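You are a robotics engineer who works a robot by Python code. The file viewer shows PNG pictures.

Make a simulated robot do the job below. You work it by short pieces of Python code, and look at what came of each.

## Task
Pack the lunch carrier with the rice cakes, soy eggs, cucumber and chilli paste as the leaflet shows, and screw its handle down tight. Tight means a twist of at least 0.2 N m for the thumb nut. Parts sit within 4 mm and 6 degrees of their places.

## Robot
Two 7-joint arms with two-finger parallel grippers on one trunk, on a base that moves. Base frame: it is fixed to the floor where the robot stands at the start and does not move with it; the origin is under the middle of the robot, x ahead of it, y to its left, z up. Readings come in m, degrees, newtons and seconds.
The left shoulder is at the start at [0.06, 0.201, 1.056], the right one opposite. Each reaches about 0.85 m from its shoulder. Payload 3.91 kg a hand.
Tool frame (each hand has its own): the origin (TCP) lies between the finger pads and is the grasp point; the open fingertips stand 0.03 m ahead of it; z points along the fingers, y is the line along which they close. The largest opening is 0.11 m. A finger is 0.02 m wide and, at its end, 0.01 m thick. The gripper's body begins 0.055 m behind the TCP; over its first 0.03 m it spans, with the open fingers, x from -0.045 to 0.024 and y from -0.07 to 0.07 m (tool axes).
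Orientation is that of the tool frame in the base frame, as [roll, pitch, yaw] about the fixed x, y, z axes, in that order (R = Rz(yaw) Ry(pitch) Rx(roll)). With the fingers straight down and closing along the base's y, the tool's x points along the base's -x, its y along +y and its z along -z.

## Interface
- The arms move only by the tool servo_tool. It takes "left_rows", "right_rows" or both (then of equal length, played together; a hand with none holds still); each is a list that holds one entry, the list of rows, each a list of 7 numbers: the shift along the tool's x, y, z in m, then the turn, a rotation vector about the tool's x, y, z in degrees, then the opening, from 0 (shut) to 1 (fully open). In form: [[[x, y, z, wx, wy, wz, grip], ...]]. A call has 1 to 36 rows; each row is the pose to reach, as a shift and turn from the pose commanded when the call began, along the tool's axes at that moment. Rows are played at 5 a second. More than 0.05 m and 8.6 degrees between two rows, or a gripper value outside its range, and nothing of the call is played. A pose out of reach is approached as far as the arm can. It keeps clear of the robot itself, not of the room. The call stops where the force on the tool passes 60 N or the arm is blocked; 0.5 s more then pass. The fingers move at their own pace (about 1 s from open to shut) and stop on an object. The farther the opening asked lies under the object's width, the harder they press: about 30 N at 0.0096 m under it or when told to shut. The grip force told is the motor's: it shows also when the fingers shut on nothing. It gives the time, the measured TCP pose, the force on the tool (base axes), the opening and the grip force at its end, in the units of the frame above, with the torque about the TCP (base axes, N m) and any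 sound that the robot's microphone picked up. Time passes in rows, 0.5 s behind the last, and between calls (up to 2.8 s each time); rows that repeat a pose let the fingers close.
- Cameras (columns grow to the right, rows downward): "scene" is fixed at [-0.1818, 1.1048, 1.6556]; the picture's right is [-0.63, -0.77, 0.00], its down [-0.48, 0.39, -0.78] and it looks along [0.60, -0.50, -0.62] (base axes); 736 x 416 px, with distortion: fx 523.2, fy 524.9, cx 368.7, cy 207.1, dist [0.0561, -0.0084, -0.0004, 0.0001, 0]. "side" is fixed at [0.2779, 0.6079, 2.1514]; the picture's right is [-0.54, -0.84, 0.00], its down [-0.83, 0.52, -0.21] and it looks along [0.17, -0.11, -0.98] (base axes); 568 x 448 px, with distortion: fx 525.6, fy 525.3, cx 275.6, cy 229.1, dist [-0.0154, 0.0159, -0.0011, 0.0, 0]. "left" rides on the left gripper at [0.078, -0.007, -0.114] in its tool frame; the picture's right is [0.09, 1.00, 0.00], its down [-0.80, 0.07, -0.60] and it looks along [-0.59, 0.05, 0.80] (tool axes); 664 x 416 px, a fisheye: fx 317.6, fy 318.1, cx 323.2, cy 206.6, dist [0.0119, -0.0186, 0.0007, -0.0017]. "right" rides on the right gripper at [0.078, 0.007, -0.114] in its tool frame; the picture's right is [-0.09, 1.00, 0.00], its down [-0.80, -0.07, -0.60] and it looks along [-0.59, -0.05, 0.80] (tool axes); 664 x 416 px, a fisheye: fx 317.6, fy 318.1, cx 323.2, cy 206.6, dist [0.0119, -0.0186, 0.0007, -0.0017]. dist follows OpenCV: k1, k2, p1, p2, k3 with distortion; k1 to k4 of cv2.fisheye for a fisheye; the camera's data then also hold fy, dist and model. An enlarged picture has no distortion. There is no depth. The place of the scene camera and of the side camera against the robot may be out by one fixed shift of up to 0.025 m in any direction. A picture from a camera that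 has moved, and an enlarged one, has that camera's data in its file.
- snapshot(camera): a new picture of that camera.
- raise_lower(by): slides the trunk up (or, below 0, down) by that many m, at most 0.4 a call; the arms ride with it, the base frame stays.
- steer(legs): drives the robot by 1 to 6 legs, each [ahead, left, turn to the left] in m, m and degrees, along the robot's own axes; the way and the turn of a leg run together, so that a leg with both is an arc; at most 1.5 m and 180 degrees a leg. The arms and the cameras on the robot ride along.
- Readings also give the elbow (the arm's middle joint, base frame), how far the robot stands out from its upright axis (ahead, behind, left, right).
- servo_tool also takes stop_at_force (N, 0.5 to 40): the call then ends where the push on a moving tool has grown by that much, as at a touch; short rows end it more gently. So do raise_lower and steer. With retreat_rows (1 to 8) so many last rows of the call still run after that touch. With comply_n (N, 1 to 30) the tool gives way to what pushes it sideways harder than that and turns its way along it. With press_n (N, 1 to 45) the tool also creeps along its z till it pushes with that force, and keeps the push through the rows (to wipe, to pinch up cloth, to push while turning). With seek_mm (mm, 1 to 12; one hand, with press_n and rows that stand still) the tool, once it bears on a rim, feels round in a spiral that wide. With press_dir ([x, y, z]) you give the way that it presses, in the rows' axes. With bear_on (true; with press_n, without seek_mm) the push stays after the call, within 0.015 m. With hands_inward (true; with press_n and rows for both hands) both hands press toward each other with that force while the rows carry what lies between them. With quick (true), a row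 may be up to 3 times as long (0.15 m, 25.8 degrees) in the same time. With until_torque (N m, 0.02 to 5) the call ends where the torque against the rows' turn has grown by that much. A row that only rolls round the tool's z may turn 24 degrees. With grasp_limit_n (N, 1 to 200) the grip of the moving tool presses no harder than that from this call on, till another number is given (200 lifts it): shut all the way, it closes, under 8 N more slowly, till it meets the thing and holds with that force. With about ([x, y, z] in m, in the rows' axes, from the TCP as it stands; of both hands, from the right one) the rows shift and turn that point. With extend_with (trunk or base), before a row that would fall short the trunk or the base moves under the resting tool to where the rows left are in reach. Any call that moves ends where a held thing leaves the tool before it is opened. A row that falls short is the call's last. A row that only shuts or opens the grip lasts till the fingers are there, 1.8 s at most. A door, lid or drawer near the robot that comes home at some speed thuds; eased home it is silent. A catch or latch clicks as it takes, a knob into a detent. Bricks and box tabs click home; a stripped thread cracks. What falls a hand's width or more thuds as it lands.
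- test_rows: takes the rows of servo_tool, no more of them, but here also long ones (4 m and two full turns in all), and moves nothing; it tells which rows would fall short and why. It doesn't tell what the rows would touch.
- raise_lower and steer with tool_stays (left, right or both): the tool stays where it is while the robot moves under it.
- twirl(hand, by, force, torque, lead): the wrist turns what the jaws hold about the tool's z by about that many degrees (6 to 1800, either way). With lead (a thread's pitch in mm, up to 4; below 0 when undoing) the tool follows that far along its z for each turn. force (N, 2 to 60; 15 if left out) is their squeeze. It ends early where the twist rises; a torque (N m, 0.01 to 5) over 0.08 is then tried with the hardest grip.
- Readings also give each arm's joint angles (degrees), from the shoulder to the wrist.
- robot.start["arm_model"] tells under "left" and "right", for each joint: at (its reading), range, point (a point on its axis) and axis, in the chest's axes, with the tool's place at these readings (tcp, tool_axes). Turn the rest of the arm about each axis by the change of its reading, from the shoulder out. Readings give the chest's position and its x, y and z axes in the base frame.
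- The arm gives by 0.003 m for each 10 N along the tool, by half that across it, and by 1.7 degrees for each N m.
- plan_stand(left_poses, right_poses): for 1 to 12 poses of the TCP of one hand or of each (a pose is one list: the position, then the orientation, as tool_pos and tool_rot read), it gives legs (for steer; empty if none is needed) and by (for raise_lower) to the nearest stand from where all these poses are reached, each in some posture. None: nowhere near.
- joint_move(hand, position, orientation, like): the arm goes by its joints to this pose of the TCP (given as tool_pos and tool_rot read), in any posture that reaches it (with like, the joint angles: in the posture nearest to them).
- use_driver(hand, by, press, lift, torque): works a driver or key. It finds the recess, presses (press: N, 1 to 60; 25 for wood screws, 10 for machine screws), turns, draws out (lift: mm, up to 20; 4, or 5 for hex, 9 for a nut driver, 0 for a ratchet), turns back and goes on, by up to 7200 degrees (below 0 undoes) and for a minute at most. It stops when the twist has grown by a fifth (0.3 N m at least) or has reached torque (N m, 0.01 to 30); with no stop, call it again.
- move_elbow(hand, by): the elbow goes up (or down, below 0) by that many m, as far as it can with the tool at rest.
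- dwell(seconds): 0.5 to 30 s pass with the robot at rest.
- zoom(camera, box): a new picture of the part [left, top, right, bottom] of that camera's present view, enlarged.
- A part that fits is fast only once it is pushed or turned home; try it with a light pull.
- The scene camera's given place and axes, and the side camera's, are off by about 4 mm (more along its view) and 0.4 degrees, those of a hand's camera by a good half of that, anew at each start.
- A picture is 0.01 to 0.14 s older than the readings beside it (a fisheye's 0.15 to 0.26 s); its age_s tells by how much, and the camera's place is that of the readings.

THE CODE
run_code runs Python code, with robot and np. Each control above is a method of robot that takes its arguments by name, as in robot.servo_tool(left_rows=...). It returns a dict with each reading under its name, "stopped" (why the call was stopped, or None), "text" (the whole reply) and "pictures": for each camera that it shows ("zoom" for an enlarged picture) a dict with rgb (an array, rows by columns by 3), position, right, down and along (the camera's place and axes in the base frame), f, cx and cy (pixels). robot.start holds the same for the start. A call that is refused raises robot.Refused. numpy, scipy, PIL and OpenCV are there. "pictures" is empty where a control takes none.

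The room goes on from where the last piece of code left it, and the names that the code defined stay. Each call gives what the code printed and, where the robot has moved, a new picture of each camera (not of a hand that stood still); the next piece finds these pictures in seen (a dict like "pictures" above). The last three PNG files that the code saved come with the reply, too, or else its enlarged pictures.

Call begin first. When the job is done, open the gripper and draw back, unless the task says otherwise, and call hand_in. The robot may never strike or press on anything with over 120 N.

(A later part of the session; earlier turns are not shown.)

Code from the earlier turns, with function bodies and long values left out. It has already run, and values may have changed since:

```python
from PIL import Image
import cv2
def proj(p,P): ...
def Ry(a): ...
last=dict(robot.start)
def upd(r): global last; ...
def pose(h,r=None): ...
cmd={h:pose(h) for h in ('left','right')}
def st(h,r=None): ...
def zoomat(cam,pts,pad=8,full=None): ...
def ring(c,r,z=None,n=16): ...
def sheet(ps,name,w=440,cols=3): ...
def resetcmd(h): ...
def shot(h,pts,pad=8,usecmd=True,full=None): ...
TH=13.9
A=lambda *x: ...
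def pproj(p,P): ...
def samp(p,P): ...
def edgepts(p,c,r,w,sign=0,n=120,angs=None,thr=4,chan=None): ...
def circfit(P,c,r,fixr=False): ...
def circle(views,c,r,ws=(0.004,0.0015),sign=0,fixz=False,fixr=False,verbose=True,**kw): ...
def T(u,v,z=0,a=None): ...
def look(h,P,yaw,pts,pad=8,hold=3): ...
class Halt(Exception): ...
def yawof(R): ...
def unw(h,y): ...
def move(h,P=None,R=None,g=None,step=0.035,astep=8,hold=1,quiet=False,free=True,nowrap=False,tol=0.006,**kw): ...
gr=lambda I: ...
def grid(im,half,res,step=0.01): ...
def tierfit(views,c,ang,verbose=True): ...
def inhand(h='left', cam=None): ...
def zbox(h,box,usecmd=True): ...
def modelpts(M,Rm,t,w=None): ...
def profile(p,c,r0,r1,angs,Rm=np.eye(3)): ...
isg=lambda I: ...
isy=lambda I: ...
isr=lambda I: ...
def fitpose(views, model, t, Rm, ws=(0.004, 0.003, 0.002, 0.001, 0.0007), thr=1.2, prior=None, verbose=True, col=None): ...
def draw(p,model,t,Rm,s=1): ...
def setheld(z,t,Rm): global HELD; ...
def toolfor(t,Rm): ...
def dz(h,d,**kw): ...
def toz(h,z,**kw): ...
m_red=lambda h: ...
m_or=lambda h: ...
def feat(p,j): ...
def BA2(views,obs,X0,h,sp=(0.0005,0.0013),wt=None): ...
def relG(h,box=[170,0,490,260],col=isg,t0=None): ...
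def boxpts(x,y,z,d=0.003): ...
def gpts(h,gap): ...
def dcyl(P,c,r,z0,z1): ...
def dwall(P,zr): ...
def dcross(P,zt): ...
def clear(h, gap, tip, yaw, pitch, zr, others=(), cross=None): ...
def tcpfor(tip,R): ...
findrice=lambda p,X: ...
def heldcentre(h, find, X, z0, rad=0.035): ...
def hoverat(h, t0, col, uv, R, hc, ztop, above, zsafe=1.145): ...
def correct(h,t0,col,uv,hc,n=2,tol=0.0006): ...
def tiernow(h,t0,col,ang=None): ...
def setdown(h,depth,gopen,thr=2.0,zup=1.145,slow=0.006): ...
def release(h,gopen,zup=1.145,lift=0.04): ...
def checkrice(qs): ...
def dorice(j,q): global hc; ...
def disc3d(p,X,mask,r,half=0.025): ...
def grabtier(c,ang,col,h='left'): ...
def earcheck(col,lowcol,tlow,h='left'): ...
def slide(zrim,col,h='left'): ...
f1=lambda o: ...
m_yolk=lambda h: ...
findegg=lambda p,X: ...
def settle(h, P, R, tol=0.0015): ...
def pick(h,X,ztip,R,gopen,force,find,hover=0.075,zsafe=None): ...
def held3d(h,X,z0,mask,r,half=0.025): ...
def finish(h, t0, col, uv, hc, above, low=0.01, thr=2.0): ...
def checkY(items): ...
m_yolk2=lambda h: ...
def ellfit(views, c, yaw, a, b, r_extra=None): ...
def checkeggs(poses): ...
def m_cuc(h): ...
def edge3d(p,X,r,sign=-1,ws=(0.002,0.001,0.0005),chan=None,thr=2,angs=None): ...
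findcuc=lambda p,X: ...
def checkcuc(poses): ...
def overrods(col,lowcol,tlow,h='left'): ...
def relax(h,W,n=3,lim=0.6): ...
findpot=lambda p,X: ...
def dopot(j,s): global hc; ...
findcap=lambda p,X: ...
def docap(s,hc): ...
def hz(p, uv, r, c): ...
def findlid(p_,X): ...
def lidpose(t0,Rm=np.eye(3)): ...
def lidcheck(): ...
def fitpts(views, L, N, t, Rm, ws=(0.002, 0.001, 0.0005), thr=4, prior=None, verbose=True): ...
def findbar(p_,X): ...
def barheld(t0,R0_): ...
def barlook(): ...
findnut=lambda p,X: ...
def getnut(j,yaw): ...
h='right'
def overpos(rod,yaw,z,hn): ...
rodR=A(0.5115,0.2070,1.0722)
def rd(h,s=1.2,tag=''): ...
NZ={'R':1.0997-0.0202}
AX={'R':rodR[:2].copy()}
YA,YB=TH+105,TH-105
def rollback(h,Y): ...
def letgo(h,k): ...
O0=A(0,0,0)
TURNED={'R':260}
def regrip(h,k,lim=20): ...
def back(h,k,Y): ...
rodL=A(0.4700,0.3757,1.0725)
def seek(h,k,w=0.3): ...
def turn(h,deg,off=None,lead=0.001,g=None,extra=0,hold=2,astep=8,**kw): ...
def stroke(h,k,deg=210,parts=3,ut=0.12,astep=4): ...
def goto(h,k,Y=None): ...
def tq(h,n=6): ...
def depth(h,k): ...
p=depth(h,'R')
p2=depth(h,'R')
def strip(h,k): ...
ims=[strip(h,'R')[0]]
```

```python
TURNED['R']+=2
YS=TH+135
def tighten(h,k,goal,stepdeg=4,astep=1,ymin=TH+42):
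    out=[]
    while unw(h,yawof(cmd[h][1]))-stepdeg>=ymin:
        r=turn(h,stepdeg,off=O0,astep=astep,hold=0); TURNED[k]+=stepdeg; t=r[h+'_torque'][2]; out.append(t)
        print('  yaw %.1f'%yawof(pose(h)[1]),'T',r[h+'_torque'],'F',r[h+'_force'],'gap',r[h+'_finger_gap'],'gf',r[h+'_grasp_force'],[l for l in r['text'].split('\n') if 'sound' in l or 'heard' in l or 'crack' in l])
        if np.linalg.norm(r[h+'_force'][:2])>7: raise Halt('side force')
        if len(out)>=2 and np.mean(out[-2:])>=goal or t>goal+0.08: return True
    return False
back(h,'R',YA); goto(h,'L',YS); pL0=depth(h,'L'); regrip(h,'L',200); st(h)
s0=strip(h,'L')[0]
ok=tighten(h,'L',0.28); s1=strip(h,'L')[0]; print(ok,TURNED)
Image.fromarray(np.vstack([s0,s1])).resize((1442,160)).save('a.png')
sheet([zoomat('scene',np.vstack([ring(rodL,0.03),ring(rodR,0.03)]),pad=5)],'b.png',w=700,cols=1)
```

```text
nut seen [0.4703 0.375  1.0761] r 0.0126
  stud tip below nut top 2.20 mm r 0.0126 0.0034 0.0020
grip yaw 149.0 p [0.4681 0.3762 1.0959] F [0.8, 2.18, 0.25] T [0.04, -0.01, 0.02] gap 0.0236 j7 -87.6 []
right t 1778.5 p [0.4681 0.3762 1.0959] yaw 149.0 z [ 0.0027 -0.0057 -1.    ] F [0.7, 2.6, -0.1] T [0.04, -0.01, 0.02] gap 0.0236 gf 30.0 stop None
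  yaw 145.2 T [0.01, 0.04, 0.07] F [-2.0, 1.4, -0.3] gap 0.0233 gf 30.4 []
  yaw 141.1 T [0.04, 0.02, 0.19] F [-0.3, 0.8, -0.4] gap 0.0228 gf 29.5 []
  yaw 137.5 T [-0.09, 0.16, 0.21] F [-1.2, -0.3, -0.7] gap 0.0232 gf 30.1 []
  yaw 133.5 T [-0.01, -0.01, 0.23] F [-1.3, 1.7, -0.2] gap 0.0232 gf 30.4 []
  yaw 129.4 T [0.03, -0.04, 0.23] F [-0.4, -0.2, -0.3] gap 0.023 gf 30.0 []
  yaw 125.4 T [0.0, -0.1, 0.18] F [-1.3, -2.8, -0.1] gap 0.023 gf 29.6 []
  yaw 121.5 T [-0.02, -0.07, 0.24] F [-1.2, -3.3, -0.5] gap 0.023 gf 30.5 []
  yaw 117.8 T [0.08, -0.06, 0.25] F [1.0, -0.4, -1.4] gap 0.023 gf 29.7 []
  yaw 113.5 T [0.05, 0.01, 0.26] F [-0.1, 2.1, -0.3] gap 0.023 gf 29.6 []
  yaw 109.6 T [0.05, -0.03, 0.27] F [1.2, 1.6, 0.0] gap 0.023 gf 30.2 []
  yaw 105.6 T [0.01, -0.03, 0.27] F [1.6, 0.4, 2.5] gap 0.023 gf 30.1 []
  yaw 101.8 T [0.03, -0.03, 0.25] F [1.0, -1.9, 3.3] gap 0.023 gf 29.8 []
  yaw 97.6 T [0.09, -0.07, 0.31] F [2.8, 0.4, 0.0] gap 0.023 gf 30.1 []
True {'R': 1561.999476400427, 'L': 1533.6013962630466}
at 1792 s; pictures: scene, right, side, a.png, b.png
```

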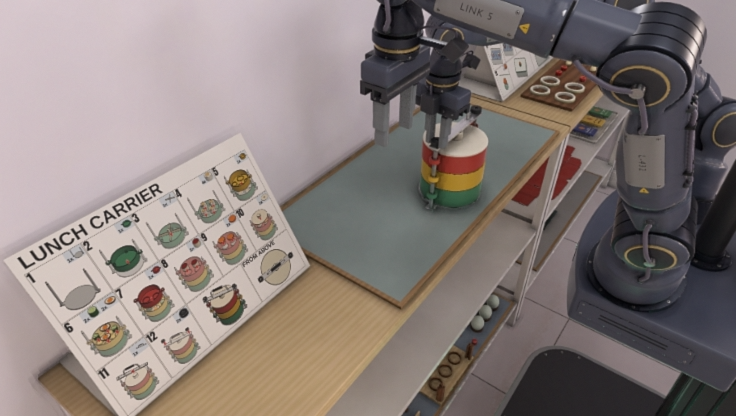

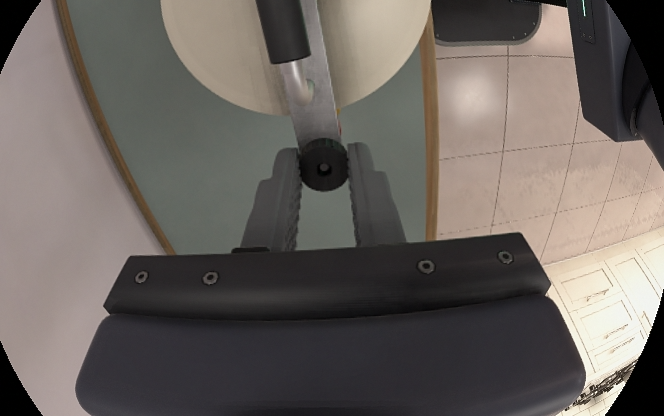

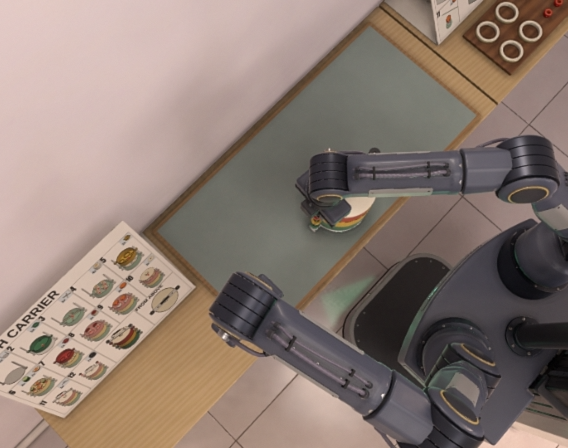

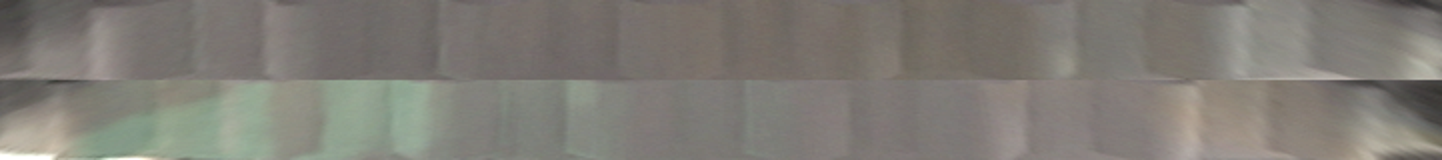

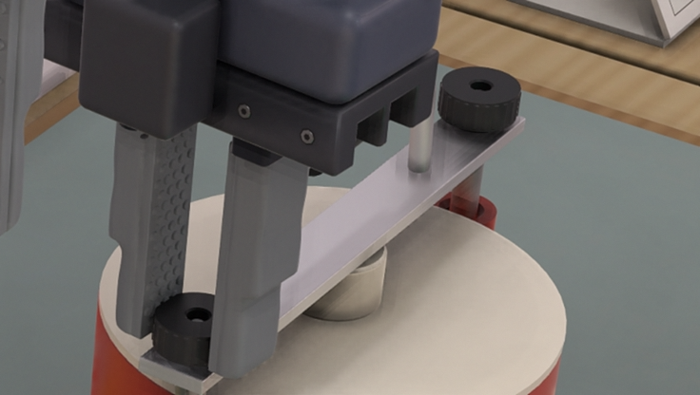

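```python
ok=tighten(h,'L',0.34); print(ok,TURNED)
back(h,'L',YA); pL=depth(h,'L')
goto(h,'R',YS); regrip(h,'R',200); st(h)
ok=tighten(h,'R',0.34); print(ok,TURNED)
sheet([pL,zoomat('scene',np.vstack([ring(rodL,0.03),ring(rodR,0.03)]),pad=5)],'a.png',w=700,cols=2)
```

```text
yaw 93.9 T [0.04, 0.07, 0.3] F [0.7, 1.7, 0.6] gap 0.023 gf 29.9 []
  yaw 89.6 T [0.0, -0.09, 0.25] F [1.3, 2.5, 0.8] gap 0.023 gf 30.0 []
  yaw 85.5 T [0.06, 0.05, 0.32] F [0.5, 3.3, -0.2] gap 0.023 gf 30.0 []
  yaw 81.7 T [0.1, -0.04, 0.37] F [0.1, 1.1, 0.2] gap 0.023 gf 29.8 []
True {'R': 1561.999476400427, 'L': 1549.6013962630466}
  stud tip below nut top 2.08 mm r 0.0125 0.0034 0.0020
  nut seen [0.5121 0.2057 1.0759] r 0.0126
grip yaw 148.6 p [0.5126 0.2056 1.0968] F [-1.42, -2.04, 0.29] T [-0.07, 0.04, 0.01] gap 0.0234 j7 -99.6 []
right t 1811.0 p [0.5126 0.2056 1.0968] yaw 148.6 z [-0.0042 -0.0036 -1.    ] F [-1.5, -1.1, 0.6] T [-0.07, 0.04, 0.01] gap 0.0234 gf 30.0 stop None
  yaw 144.9 T [-0.04, -0.03, 0.06] F [3.4, -0.2, 0.2] gap 0.0235 gf 30.1 []
  yaw 141.3 T [0.03, 0.02, 0.17] F [0.8, -0.3, -0.3] gap 0.0228 gf 30.9 []
  yaw 137.7 T [0.04, -0.01, 0.3] F [0.0, 2.2, 0.3] gap 0.0228 gf 29.8 []
  yaw 133.4 T [0.06, -0.06, 0.32] F [-0.4, 2.5, 2.2] gap 0.0228 gf 30.0 []
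  yaw 129.7 T [0.05, -0.04, 0.31] F [-0.8, 0.2, -0.5] gap 0.0228 gf 30.3 []
  yaw 125.7 T [-0.01, 0.09, 0.31] F [0.5, 0.2, 0.0] gap 0.0228 gf 30.0 []
  yaw 121.8 T [0.02, -0.11, 0.37] F [-0.9, -2.1, 0.3] gap 0.0228 gf 29.6 []
  yaw 117.9 T [-0.12, 0.11, 0.32] F [-0.5, -1.9, -2.5] gap 0.0228 gf 30.1 []
True {'R': 1593.999476400427, 'L': 1549.6013962630466}
at 1819 s; pictures: scene, right, side, a.png
```

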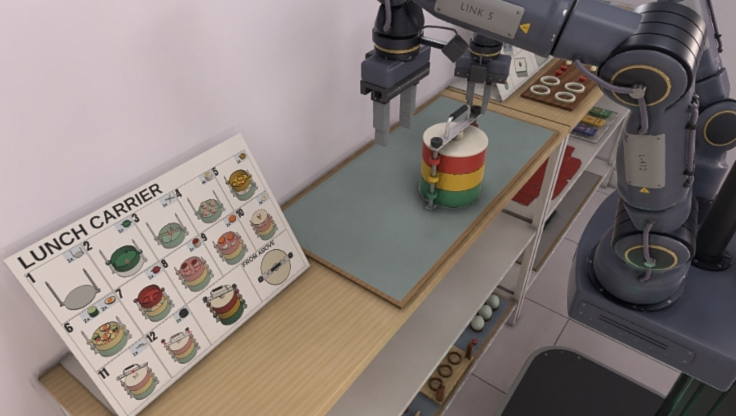

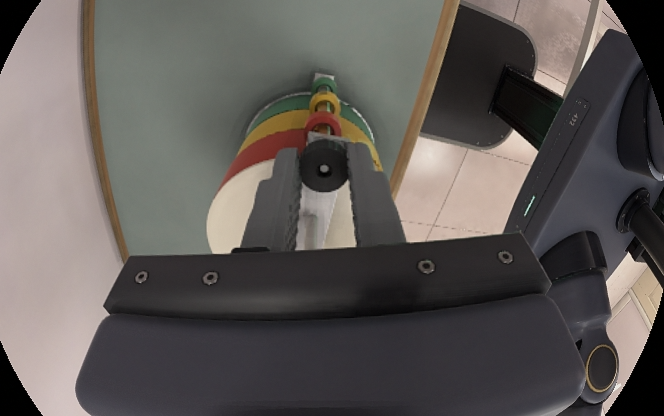

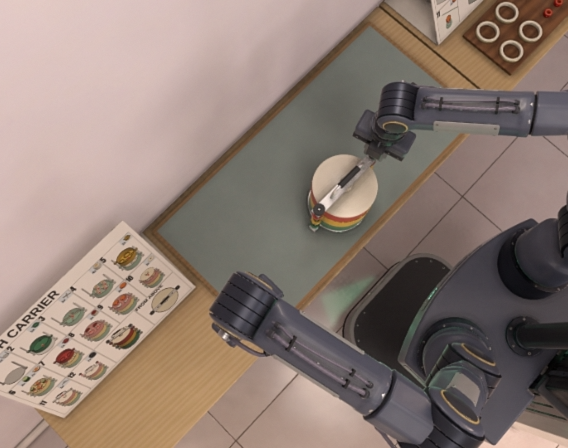

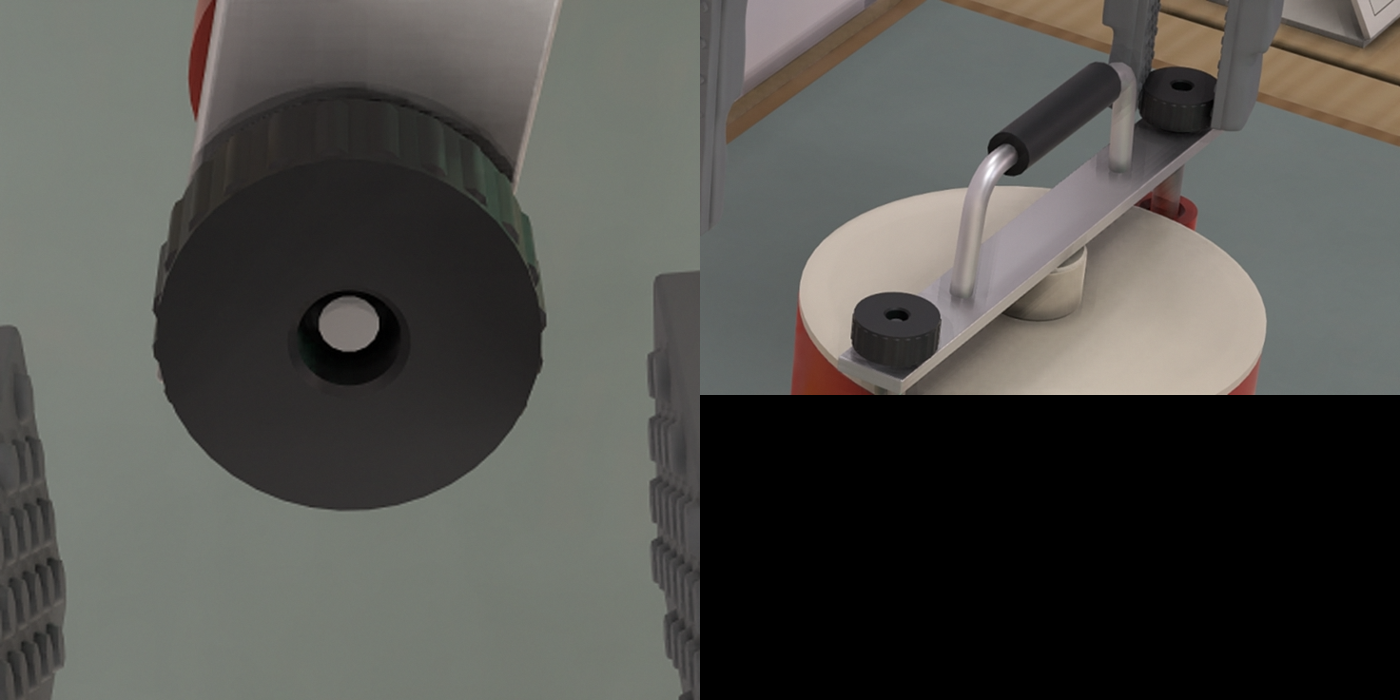

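```python
back(h,'R',YA); pR=depth(h,'R')
goto(h,'L',YS); regrip(h,'L',200)
ok=tighten(h,'L',0.29,stepdeg=3,astep=0.75); print(ok,TURNED)
letgo(h,'L'); toz(h,1.2,quiet=True,step=0.015)
C=A(*(AX['L']+AX['R'])/2,1.0)
views=[]
for P,yw in [(C+T(-0.05,0,0.22),TH),(C+T(0,-0.16,0.20),TH+90)]:
    move(h,A(P[0],P[1],1.22),yw,g=1.0,quiet=True)
    views.append(look(h,P,yw,np.vstack([ring(C-[0,0,0.11],0.1),ring(C+[0,0,0.11],0.1)]),pad=4))
views.append(zoomat('scene',np.vstack([ring(C-[0,0,0.11],0.1),ring(C+[0,0,0.11],0.1)]),pad=4))
views.append(zoomat('left',np.vstack([ring(C-[0,0,0.11],0.1),ring(C+[0,0,0.11],0.1)]),pad=4))
sheet(views,'a.png',w=700,cols=2)
```

```text
stud tip below nut top 2.29 mm r 0.0126 0.0035 0.0020
  nut seen [0.4709 0.3754 1.0761] r 0.0126
grip yaw 149.0 p [0.4693 0.3765 1.0951] F [1.56, 2.21, 0.13] T [0.04, -0.03, 0.04] gap 0.0232 j7 -87.6 []
 relaxed yaw 148.9 p [0.4693 0.3743 1.0951] F [-2.72, -0.31, -0.19] T [0.06, -0.07, 0.05] gap 0.0232 j7 -87.7 []
  yaw 146.7 T [0.05, 0.05, 0.32] F [-0.2, 1.5, -0.2] gap 0.0232 gf 30.2 []
  yaw 143.9 T [0.1, 0.0, 0.34] F [-2.0, 2.7, 0.3] gap 0.0232 gf 30.3 []
True {'R': 1593.999476400427, 'L': 1555.6013962630466}
at 1851 s; pictures: scene, right, side, a.png
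```

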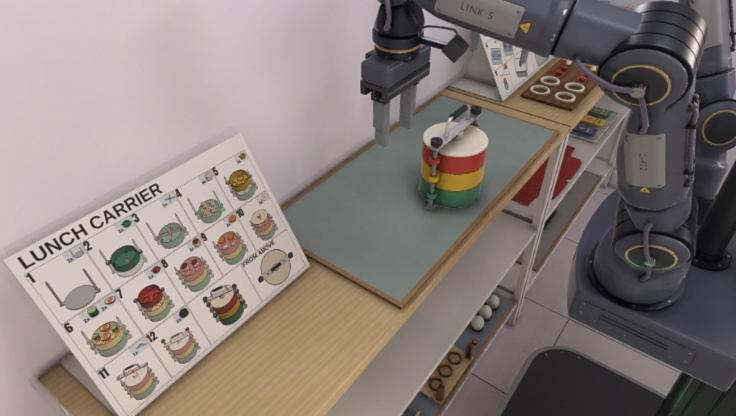

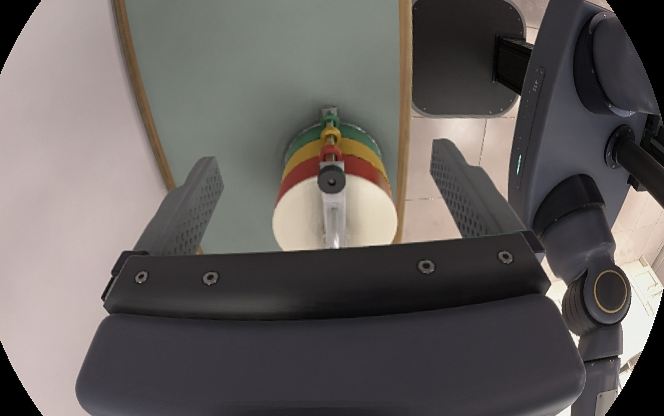

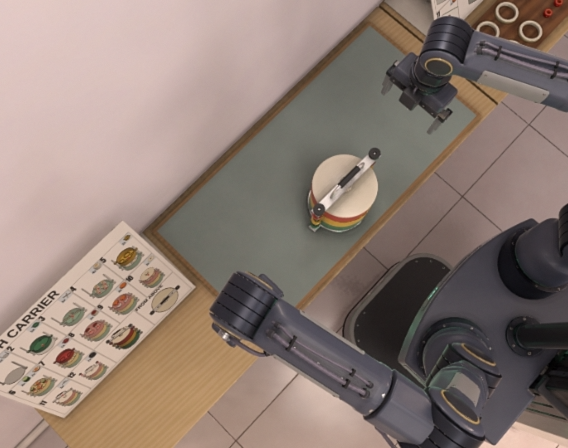

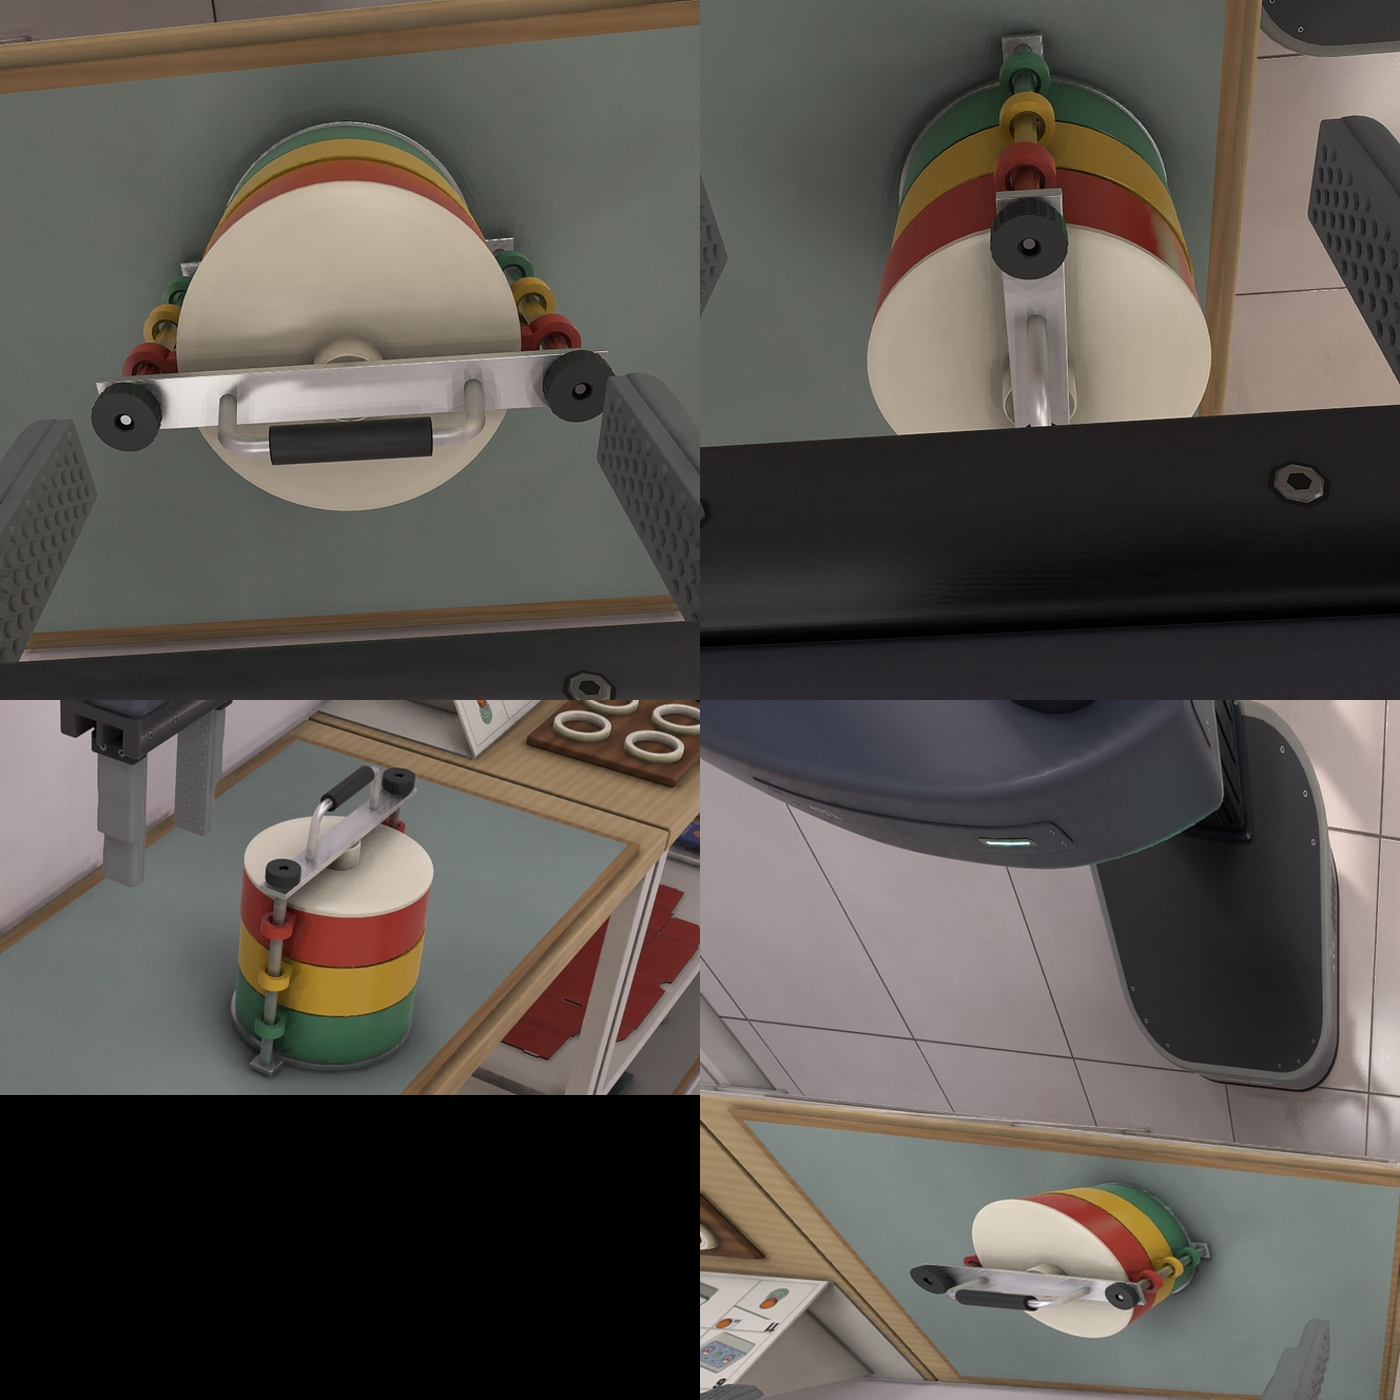

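```python
move('right',A(0.47,-0.02,1.25),TH+20,g=1.0)
move('left',A(0.33,0.62,1.27),TH,g=1.0)
upd(robot.dwell(seconds=2))
a=robot.zoom(camera='scene',box=[0,125,320,416])['pictures']['zoom']
b=zoomat('scene',np.vstack([ring(C-[0,0,0.11],0.1),ring(C+[0,0,0.11],0.1)]),pad=4)
c=robot.zoom(camera='scene',box=[190,235,310,335])['pictures']['zoom']
sheet([a,b,c],'a.png',w=750,cols=2); print(last['text'])
```

```text
right t 1854.4 p [ 0.4678 -0.0201  1.2489] yaw 33.9 z [ 0.0024 -0.0005 -1.    ] F [-0.6, 0.2, 0.2] T [0.0, 0.0, 0.01] gap 0.1097 gf 0.0 stop None
left t 1855.7 p [0.3312 0.6185 1.2704] yaw 13.8 z [ 0.0021 -0.0013 -1.    ] F [-0.2, 0.8, 0.2] T [0.03, 0.0, 0.05] gap 0.1101 gf 0.1 stop None
time_s: 1857.7
left_tool_pos: [0.3313, 0.6184, 1.2704]
left_tool_rot: [-179.9, 0.1, -166.2]
left_force: [-0.5, 0.5, -0.8]
left_mean force: [-0.03, -0.14, -0.05]
left_torque: [-0.03, -0.01, 0.01]
left_finger_gap: 0.1101
left_grasp_force: 0.1
left_joint angles: [15.8, 10.5, 6.6, 63.2, -21.4, 102.0, -14.7]
left_elbow: [0.0605, 0.4737, 1.4134]
right_tool_pos: [0.4687, -0.02, 1.2482]
right_tool_rot: [-179.9, 0.1, -146.1]
right_force: [0.5, 0.9, -0.3]
right_mean force: [0.17, -0.14, -0.15]
right_torque: [0.0, 0.02, -0.03]
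right_finger_gap: 0.1097
right_grasp_force: 0.0
right_joint angles: [-29.4, 5.7, -17.8, 83.4, -18.1, 94.9, -9.4]
right_elbow: [0.1828, -0.1476, 1.4277]
trunk travel left (down, up): [-0.548, 0.042]
robot x, y, heading: [0.0244, 0.1213, 14.0]
stands out: [0.462, 0.287, 0.479, 0.367]
chest position: [0.0262, 0.1236, 1.1035]
chest axes: [[0.971, 0.239, -0.0014], [-0.239, 0.971, -0.0003], [0.0012, 0.0006, 1.0]]
at 1858 s; pictures: scene, right, left, side, a.png
```

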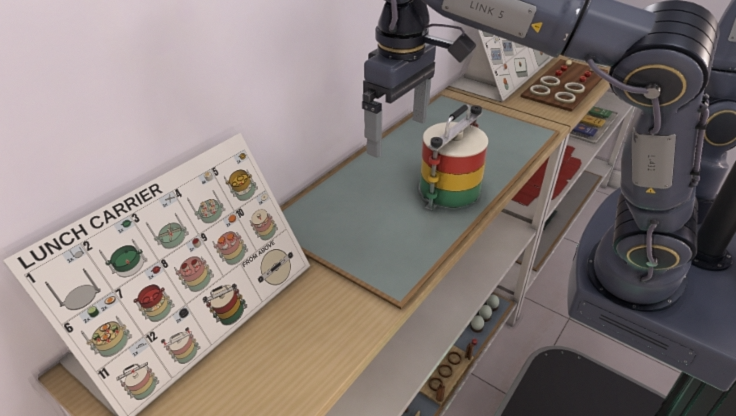

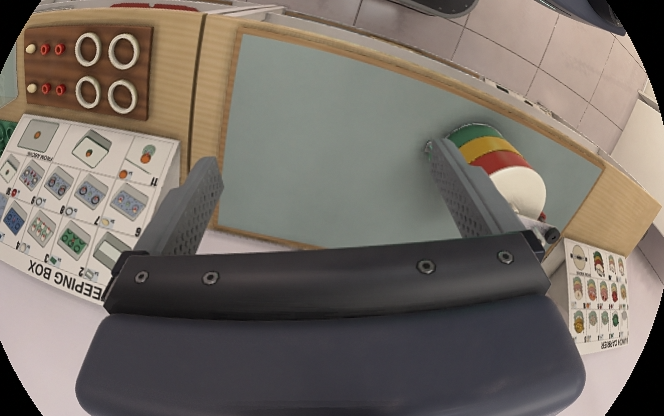

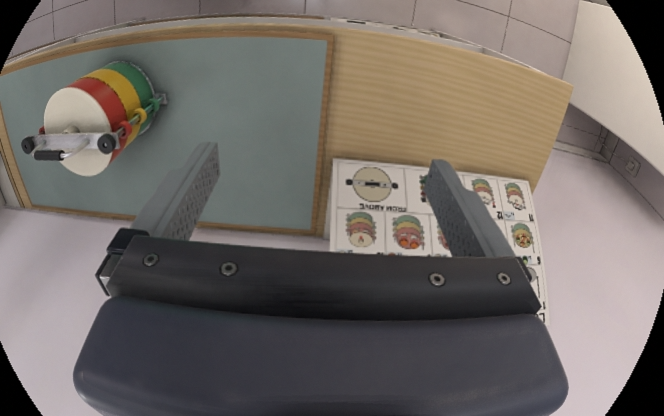

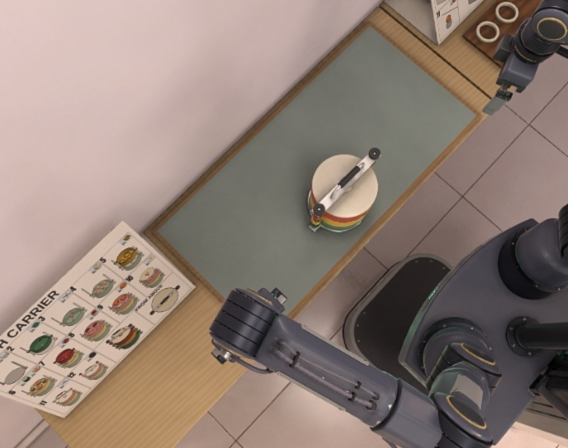

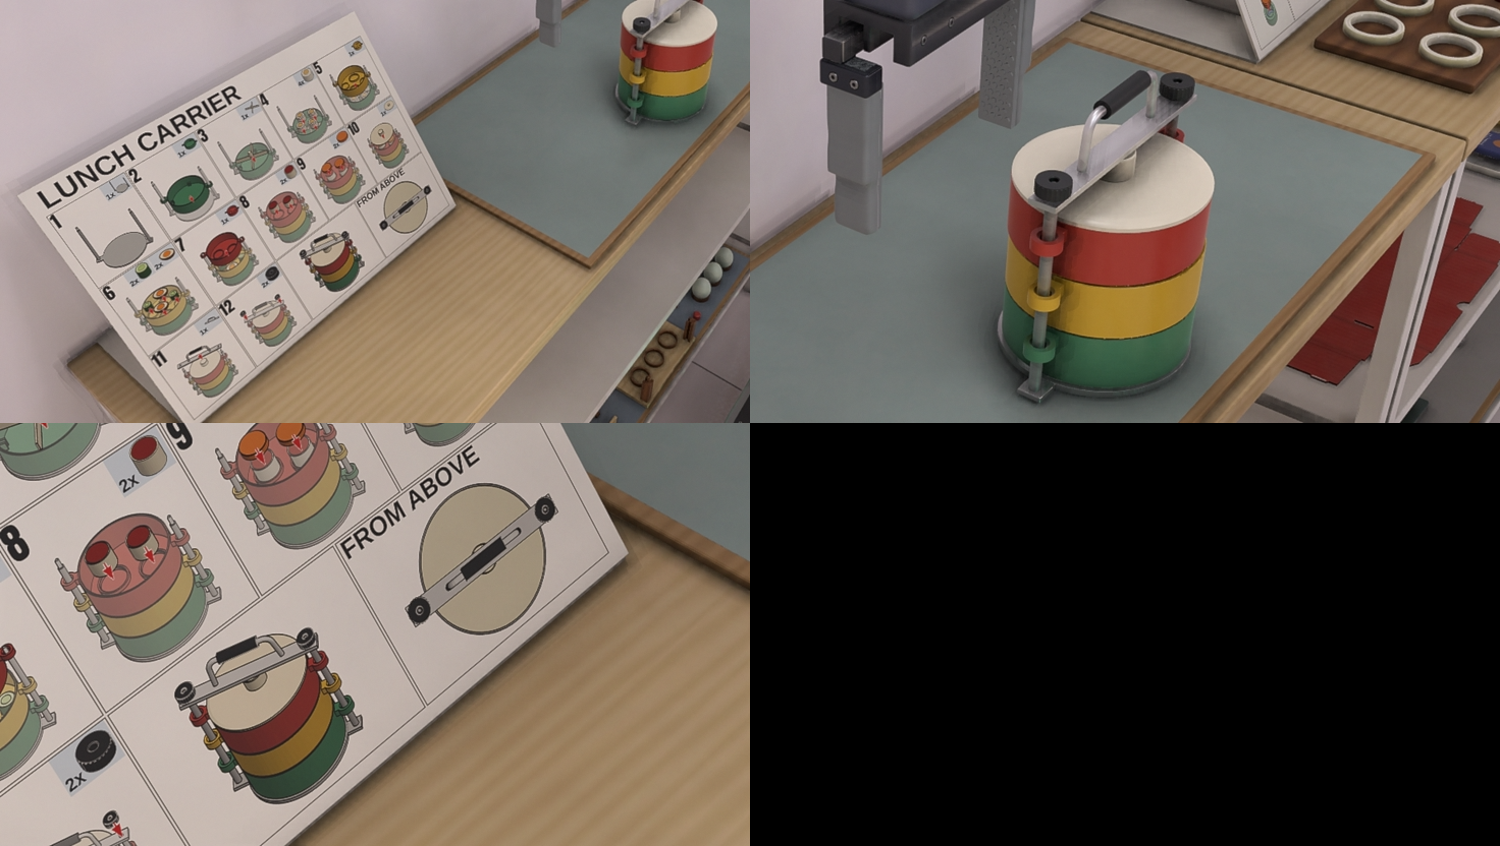

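Request:
hand_in()

```text
Handed in.
```

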